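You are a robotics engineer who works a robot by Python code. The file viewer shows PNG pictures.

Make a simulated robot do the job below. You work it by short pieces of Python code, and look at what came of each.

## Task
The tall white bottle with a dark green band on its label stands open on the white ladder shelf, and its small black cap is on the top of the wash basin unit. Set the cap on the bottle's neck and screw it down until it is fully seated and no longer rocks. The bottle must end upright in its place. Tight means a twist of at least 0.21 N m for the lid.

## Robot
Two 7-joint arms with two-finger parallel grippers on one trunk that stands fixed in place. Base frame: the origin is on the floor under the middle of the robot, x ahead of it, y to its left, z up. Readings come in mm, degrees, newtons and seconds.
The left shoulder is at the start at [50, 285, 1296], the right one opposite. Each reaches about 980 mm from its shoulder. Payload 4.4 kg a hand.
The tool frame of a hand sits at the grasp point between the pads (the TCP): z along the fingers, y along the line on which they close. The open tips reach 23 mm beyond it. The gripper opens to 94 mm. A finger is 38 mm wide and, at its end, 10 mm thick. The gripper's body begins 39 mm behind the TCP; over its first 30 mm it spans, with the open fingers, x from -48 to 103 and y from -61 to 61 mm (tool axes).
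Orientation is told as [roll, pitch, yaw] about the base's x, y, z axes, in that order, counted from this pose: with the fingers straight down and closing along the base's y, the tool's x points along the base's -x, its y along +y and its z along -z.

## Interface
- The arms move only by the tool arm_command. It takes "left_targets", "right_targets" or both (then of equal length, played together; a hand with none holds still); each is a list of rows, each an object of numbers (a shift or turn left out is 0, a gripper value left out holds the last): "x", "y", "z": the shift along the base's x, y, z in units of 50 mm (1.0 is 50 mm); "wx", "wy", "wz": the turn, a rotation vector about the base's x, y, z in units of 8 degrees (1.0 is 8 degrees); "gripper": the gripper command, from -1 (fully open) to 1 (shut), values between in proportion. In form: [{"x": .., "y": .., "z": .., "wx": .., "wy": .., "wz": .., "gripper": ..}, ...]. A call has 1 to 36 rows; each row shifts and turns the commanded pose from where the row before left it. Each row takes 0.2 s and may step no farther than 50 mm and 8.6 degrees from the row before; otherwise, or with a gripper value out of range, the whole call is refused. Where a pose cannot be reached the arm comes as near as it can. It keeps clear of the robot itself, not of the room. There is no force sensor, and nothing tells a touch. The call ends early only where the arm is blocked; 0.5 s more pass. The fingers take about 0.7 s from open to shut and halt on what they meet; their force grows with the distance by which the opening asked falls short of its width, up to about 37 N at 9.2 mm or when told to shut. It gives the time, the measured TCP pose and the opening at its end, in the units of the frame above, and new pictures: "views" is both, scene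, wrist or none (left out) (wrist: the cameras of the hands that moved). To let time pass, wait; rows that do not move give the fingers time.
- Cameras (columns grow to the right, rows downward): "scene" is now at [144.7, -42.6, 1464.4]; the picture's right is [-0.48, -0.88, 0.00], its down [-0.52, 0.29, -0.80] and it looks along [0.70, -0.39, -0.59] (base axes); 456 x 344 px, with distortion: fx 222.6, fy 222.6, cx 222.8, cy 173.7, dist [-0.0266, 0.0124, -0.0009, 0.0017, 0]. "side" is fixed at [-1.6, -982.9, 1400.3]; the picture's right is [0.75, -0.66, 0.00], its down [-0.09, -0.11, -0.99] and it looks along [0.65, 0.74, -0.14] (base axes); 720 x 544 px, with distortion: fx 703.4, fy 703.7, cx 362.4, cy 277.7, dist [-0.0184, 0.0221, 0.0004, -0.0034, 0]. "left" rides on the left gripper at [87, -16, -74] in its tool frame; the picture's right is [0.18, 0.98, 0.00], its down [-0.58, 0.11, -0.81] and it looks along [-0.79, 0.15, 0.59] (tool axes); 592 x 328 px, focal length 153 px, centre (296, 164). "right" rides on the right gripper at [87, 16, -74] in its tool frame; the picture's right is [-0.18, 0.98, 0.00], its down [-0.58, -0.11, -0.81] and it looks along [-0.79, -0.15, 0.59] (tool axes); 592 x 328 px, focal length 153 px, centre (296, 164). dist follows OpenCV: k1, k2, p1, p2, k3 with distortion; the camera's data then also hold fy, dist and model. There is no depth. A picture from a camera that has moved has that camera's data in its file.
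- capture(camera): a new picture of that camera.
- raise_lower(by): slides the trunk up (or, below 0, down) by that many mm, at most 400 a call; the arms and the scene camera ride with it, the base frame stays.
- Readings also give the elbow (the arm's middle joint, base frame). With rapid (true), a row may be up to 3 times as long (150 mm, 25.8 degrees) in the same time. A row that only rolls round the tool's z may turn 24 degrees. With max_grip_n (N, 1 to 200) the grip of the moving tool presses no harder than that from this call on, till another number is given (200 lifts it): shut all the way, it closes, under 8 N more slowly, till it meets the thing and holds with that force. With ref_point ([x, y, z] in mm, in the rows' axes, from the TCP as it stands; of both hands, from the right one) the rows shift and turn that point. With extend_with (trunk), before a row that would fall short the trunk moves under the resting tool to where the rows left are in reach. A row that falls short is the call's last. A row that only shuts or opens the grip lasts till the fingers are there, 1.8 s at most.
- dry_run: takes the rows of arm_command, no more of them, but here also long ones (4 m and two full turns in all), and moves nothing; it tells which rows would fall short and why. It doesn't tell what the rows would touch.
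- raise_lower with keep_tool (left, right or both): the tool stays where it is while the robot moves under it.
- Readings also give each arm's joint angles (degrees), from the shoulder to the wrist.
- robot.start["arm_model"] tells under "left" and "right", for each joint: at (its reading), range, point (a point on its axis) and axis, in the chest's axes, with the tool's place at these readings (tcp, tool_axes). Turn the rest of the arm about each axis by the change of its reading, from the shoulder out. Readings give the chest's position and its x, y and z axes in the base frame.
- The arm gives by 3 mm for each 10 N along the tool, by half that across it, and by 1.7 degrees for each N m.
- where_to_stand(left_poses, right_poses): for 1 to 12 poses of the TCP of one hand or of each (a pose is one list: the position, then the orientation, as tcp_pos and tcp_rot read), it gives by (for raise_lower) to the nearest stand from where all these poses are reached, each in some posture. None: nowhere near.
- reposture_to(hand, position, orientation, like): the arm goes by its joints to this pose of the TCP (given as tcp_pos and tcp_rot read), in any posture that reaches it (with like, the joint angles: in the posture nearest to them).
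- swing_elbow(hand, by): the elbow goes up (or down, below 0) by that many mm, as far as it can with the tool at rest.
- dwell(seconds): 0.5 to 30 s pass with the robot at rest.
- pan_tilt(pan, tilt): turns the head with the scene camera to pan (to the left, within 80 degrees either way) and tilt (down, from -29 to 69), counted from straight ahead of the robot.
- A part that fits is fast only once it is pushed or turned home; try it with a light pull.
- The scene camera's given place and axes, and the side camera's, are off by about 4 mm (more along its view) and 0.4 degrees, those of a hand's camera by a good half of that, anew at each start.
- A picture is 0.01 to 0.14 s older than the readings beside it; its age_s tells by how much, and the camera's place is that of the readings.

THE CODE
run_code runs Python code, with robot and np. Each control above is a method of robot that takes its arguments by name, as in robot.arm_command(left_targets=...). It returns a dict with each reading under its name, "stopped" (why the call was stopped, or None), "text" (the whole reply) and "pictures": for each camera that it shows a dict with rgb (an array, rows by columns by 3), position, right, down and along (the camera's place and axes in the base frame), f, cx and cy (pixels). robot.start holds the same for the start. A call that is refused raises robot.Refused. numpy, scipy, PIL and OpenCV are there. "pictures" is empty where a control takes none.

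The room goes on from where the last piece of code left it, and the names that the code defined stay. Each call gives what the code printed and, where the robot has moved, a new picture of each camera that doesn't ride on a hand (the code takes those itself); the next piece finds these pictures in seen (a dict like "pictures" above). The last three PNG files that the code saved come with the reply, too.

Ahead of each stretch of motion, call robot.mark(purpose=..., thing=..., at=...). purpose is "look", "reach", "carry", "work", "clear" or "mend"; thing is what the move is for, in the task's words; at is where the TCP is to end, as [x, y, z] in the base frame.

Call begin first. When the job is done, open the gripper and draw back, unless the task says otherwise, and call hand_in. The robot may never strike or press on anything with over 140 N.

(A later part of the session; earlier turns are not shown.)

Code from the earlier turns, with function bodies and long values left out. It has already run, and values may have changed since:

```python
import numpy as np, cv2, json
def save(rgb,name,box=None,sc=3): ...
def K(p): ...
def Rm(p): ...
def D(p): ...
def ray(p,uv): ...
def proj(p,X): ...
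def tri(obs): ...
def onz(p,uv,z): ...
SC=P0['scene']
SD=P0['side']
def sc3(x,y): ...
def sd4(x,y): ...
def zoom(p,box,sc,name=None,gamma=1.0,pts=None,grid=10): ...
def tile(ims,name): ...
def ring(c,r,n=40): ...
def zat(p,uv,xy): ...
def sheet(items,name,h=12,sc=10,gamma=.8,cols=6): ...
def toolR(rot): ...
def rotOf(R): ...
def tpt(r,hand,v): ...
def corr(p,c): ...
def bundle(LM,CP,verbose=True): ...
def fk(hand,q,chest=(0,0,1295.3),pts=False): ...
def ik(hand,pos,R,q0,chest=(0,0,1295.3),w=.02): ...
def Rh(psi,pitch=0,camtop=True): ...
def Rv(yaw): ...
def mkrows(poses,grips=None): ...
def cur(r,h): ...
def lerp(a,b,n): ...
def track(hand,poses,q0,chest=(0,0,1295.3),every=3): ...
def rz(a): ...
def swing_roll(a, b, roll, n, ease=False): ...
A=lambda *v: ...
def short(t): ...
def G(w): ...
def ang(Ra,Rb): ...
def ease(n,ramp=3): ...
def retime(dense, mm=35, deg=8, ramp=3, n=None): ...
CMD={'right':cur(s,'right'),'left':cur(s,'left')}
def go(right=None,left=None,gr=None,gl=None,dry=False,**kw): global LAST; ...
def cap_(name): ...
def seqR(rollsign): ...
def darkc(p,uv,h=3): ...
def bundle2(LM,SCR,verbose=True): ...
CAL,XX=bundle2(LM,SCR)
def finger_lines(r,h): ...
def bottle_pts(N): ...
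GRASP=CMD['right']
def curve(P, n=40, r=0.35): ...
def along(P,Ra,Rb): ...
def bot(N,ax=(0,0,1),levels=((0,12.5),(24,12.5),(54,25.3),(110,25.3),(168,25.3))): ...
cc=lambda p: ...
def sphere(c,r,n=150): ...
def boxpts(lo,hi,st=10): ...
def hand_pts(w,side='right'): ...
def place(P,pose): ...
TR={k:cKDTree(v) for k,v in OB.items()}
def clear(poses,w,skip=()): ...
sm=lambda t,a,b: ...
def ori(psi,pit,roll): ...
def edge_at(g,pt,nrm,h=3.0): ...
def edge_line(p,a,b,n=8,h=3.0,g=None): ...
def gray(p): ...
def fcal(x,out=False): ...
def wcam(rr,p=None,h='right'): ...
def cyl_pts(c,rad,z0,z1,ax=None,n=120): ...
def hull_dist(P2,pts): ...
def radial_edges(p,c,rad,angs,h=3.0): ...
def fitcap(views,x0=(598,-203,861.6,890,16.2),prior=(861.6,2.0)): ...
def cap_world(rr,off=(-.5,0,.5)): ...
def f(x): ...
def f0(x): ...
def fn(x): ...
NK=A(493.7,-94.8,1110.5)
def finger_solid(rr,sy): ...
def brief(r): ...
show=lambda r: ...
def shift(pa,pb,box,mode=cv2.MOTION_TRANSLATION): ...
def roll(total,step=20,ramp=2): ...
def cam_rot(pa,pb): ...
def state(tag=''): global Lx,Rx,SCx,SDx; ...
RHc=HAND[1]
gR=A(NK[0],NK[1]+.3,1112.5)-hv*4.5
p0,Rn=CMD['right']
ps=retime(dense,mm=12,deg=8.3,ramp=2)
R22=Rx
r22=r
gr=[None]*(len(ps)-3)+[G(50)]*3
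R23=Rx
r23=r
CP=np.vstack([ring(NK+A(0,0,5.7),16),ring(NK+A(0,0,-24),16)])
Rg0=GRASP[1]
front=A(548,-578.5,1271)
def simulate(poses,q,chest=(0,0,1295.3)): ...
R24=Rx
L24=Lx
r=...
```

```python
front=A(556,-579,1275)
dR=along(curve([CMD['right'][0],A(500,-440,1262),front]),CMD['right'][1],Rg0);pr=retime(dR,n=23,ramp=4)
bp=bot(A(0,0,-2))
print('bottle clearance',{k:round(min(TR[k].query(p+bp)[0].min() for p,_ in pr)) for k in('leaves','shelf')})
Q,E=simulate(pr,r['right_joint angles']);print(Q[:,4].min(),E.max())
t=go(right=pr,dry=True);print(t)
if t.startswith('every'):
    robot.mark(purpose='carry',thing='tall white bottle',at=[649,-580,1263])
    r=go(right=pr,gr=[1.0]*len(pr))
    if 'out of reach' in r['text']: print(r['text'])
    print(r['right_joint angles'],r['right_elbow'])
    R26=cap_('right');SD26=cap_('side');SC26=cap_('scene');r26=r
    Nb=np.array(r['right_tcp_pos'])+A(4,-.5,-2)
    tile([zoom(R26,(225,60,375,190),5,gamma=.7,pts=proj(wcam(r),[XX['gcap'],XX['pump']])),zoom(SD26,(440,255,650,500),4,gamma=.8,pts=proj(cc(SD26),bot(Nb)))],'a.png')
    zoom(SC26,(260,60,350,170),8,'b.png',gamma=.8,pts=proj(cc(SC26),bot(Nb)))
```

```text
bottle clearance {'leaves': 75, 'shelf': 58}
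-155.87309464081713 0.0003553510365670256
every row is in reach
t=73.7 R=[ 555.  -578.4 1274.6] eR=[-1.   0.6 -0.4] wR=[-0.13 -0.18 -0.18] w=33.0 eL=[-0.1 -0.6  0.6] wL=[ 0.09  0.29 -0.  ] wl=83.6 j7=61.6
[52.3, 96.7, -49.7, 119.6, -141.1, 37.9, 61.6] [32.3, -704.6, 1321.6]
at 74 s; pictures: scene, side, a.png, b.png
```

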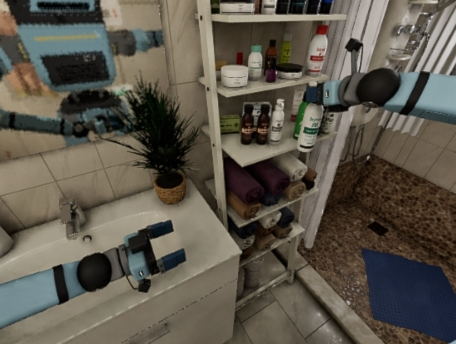

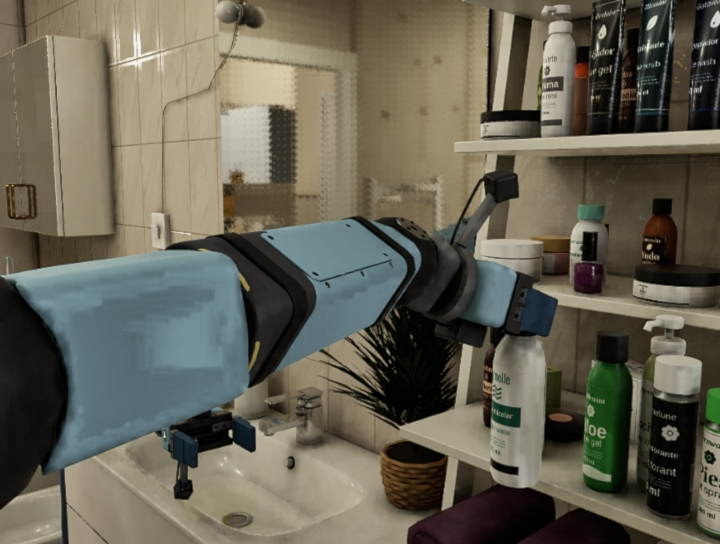

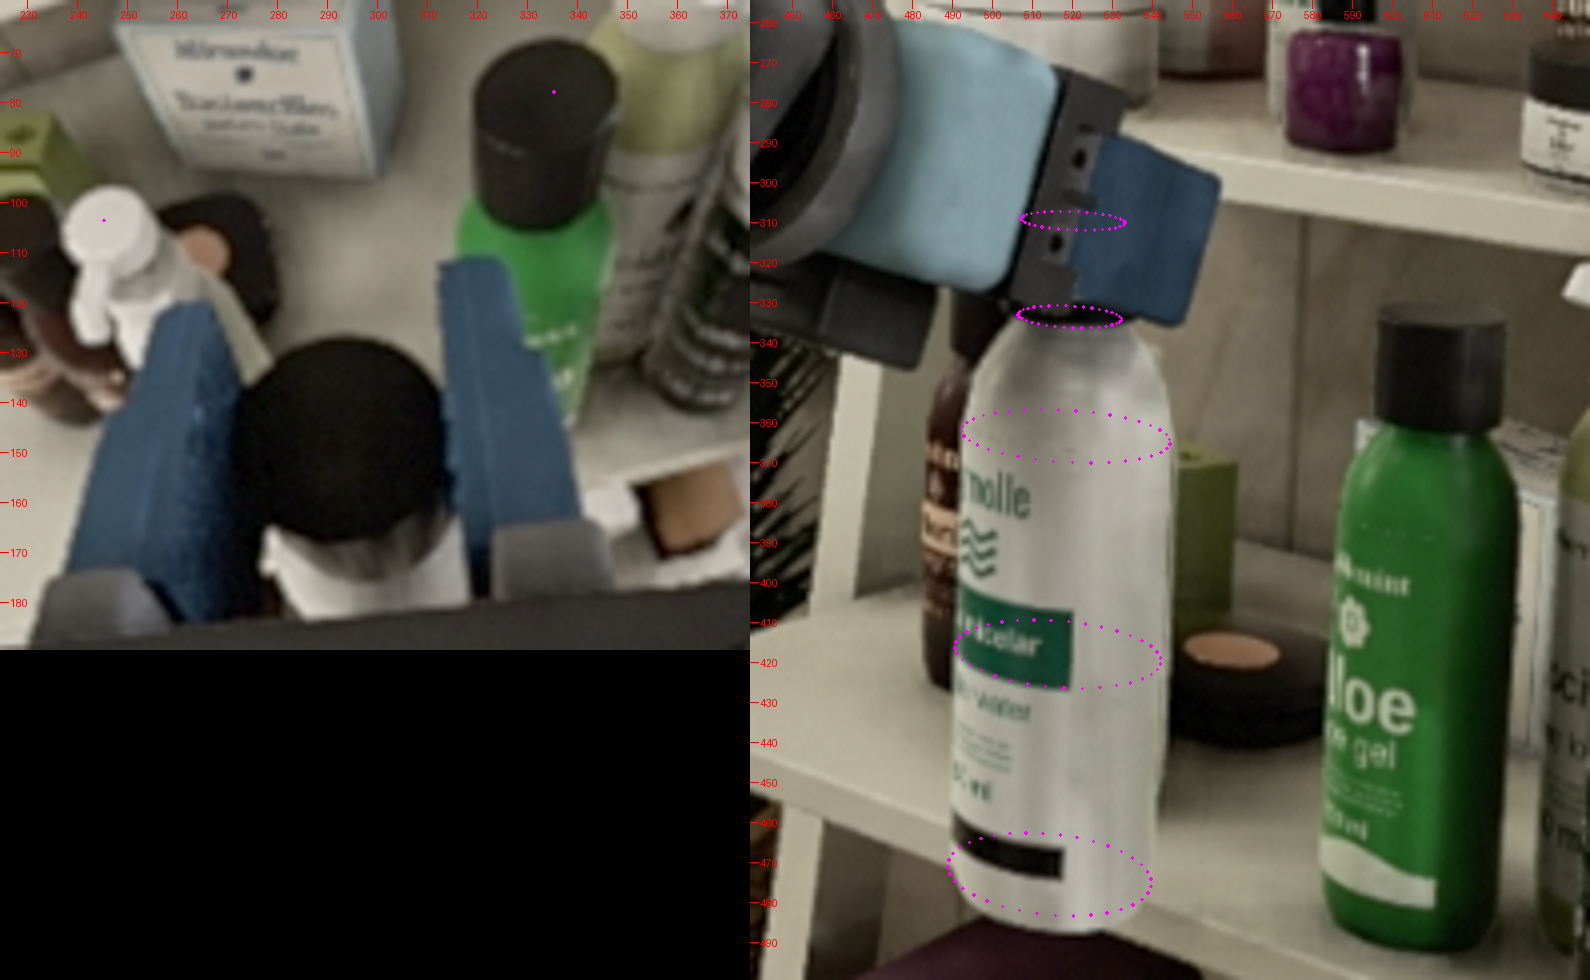

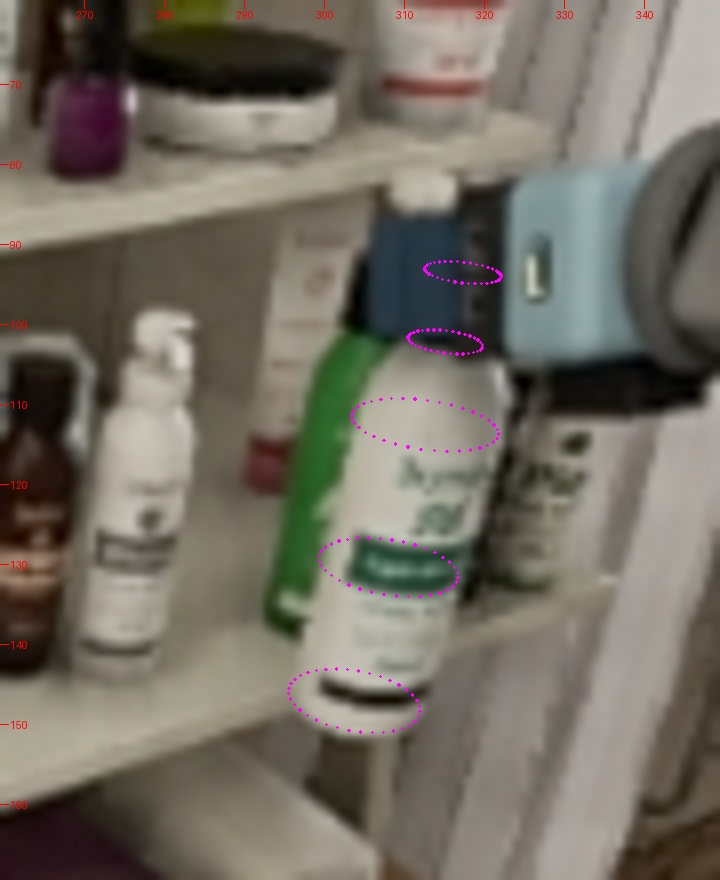

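```python
p0=CMD['right'][0];end=A(649.3,-579.6,1263.3)
dense=[(p,Rg0) for p in curve([p0,A(635,-579.5,1273.5),A(649.3,-579.6,1272.5),end])]
ps=retime(dense,mm=13,ramp=3)
Q,E=simulate(ps,r['right_joint angles']);print(len(ps),Q[-1].round(),E.max().round(2),go(right=ps,dry=True))
r=go(right=ps,gr=[1.0]*len(ps))
if 'out of reach' in r['text']: print(r['text'])
SD27=cap_('side');SC27=cap_('scene');R27=cap_('right');r27=r
for nm,b_ in (('label',(548,392,580,425)),('foot',(546,440,580,474)),('green',(586,390,628,490)),('pump',(513,395,535,452))): print(nm,shift(SD,SD27,b_))
print('scene',shift(SC,SC27,(281,113,296,142)),shift(SC,SC27,(240,110,268,146)))
tile([zoom(SD,(500,280,640,500),5,gamma=.8),zoom(SD27,(500,280,640,500),5,gamma=.8)],'a.png')
```

```text
11 [  55.   80.  -48.  106. -140.   42.   50.] 0.0 every row is in reach
t=76.2 R=[ 649. -578. 1263.] eR=[-0.3  1.6 -0.3] wR=[-0.1  -0.19 -0.19] w=33.0 eL=[ 0.9 -0.2  0.5] wL=[0.09 0.28 0.1 ] wl=83.6 j7=50.8
label [-1.65  0.02]
foot [-1.7  -0.05]
green [0.03 0.01]
pump [-0.17 -0.07]
scene [-0.15  1.44] [0.06 1.1 ]
at 76 s; pictures: scene, side, a.png
```

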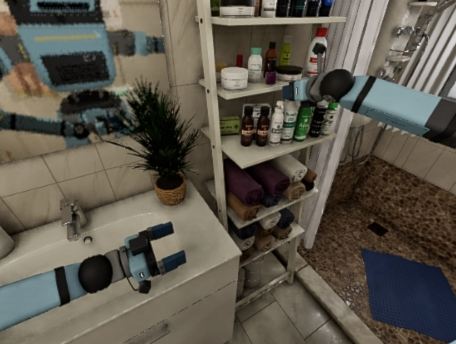

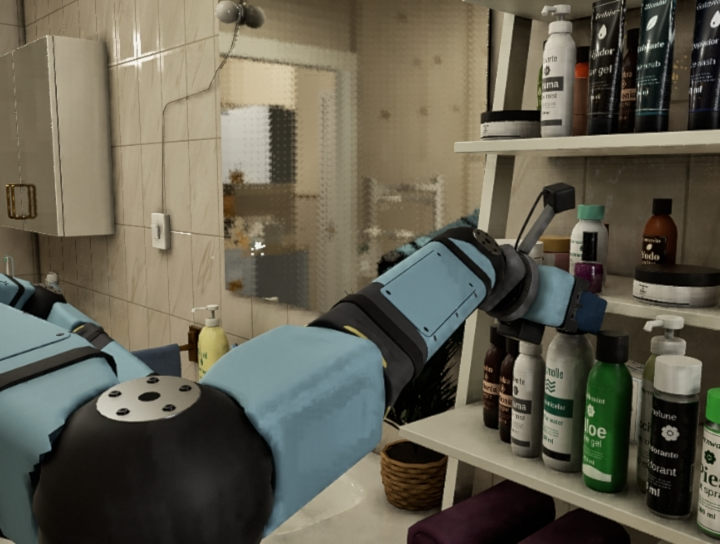

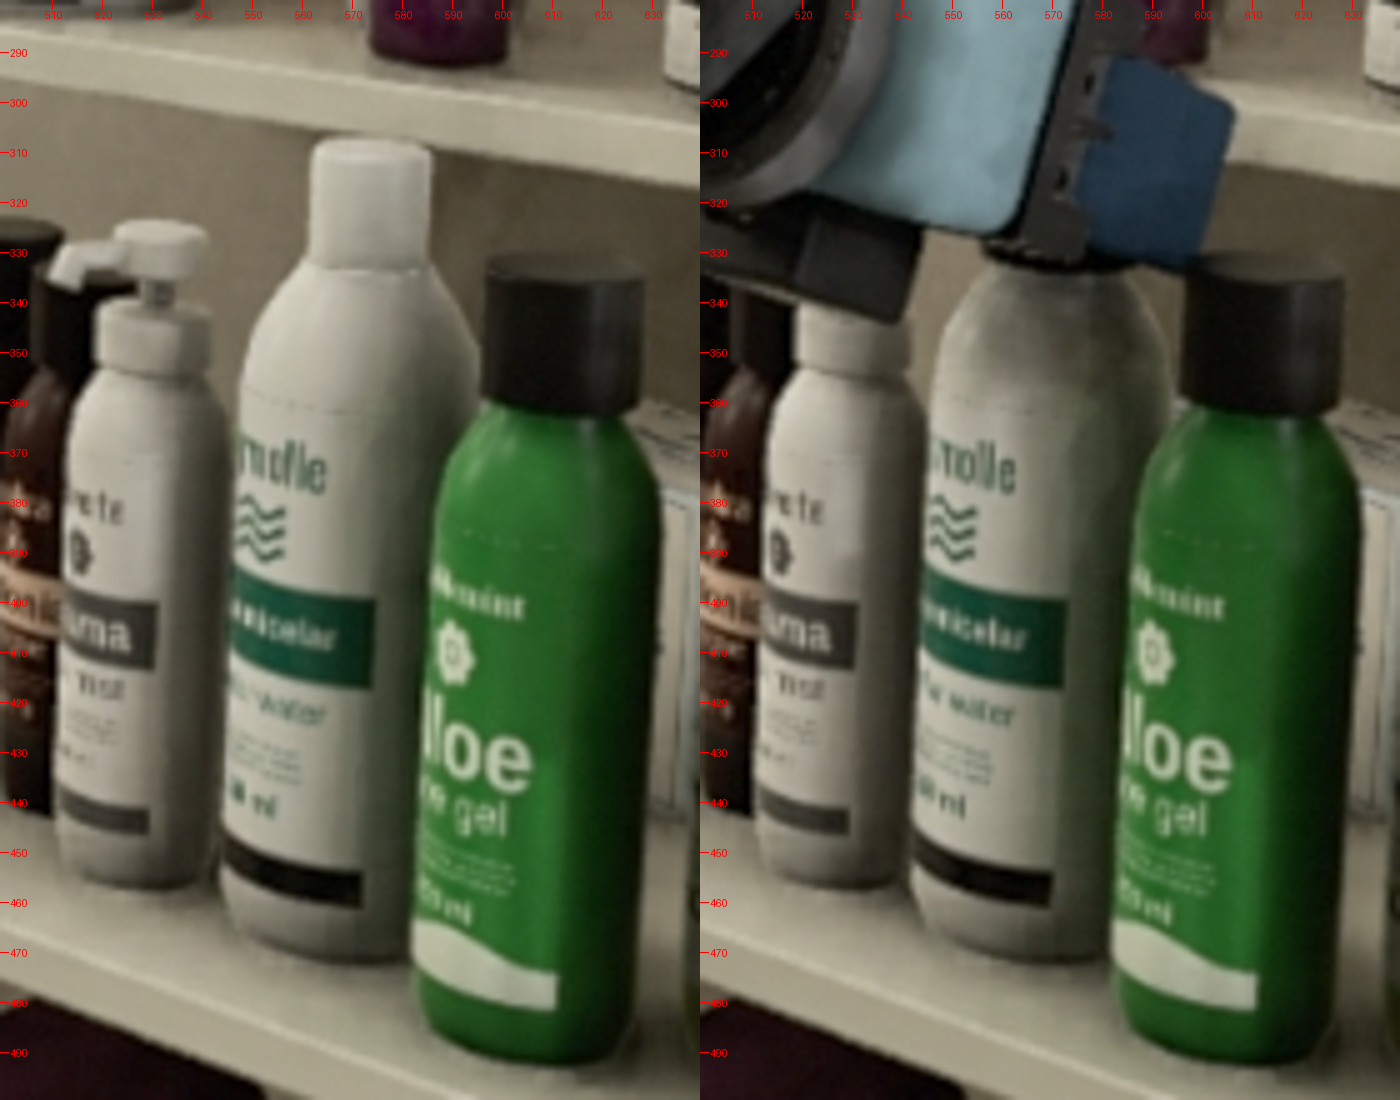

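```python
p0=CMD['right'][0];back=(p0-Rg0[:,2]*135,Rg0)
ps=retime([CMD['right'],back],mm=24,ramp=3)
Q,E=simulate(ps,r['right_joint angles']);print(len(ps),Q[-1].round(),E.max().round(2),go(right=ps,dry=True))
robot.mark(purpose='clear',thing='tall white bottle',at=back[0].round().tolist())
r=go(right=[CMD['right']],gr=[G(46)])
if r['right_grip_width']>42:
    gr=[(-1.0 if np.linalg.norm(p[0]-p0)>85 else None) for p in ps]
    r=go(right=ps,gr=gr)
    if 'out of reach' in r['text']: print(r['text'])
SD28=cap_('side');SC28=cap_('scene');R28=cap_('right')
for nm,b_ in (('label',(548,392,580,425)),('foot',(546,440,580,474)),('green',(586,390,628,490)),('pump',(513,395,535,452)),('pot',(385,445,440,505))):
    try: print(nm,shift(SD,SD28,b_))
    except Exception as ex: print(nm,'hidden')
tile([zoom(SD,(500,280,640,500),5,gamma=.8),zoom(SD28,(500,280,640,500),5,gamma=.8)],'a.png')
zoom(R28,(220,50,380,190),7,'b.png',gamma=.7)
```

```text
9 [  53.  101.  -46.  125. -136.   40.   61.] 0.0 every row is in reach
t=77.7 R=[ 649.2 -579.7 1262.9] eR=[-0.1 -0.1 -0.4] wR=[-0.12 -0.08 -0.18] w=46.2 eL=[ 0.6 -0.1  0.7] wL=[ 0.08  0.29 -0.1 ] wl=83.6 j7=50.6
t=79.9 R=[ 523.9 -561.8 1307.3] eR=[ 0.3 -0.1 -2. ] wR=[-0.04  0.01 -0.39] w=93.9 eL=[0.4 0.  0.9] wL=[ 0.05  0.19 -0.  ] wl=83.6 j7=62.9
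label [-1.69  0.06]
foot [-1.72  0.08]
green [0.   0.02]
pump [-0.11 -0.06]
pot [ 0.01 -0.02]
at 80 s; pictures: scene, side, a.png, b.png
```

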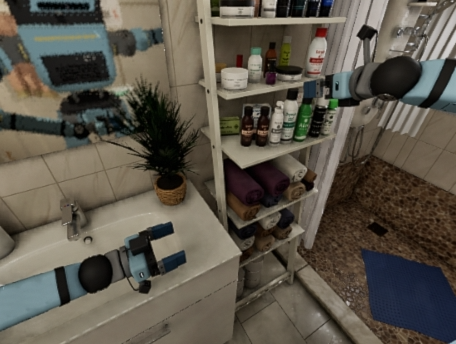

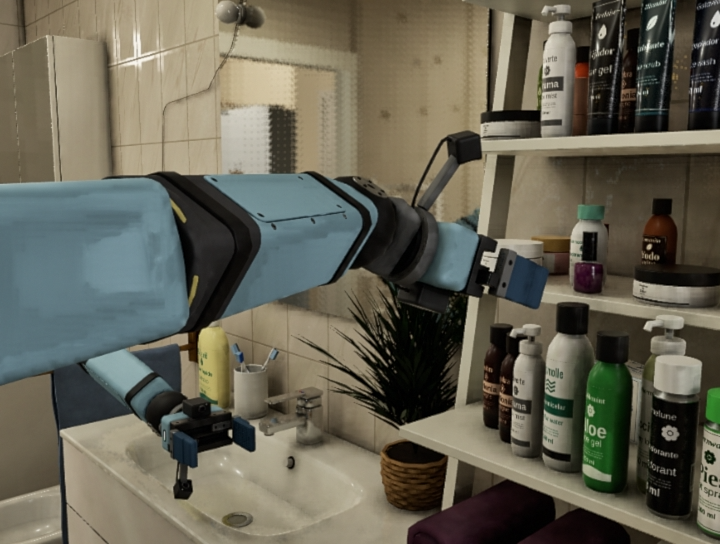

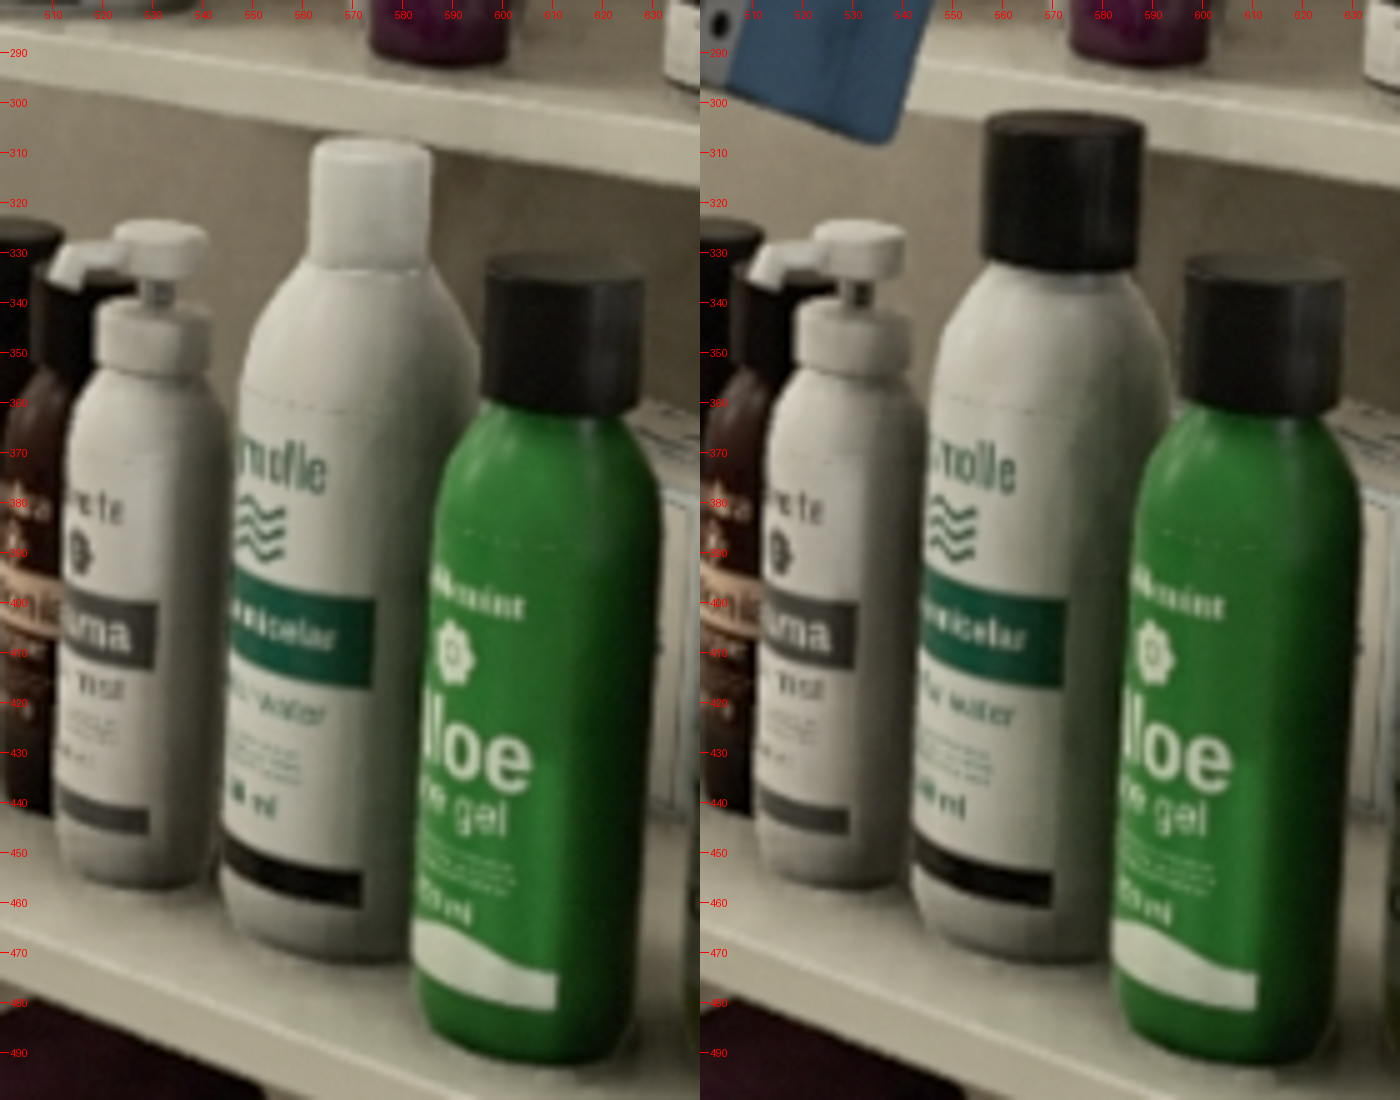

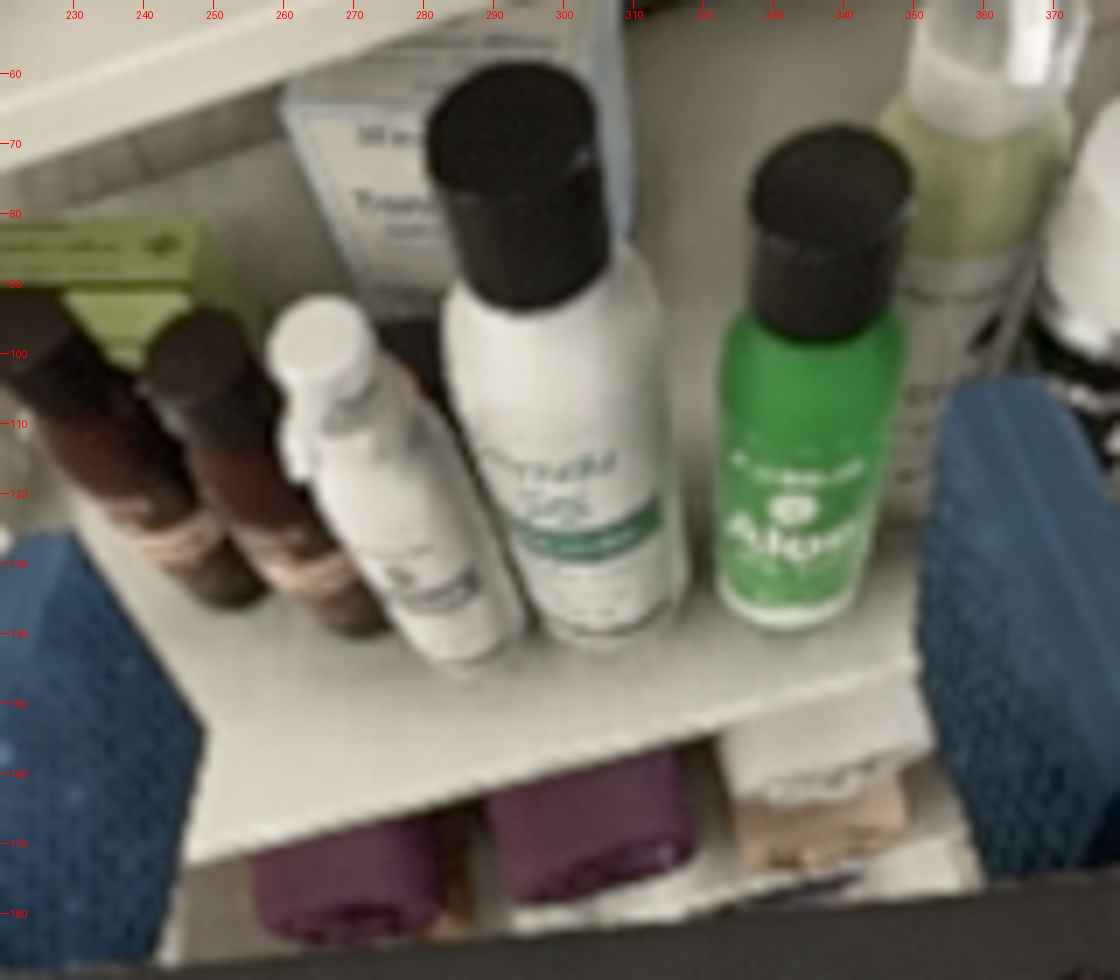

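Request:
hand_in()

```text
Handed in.
```

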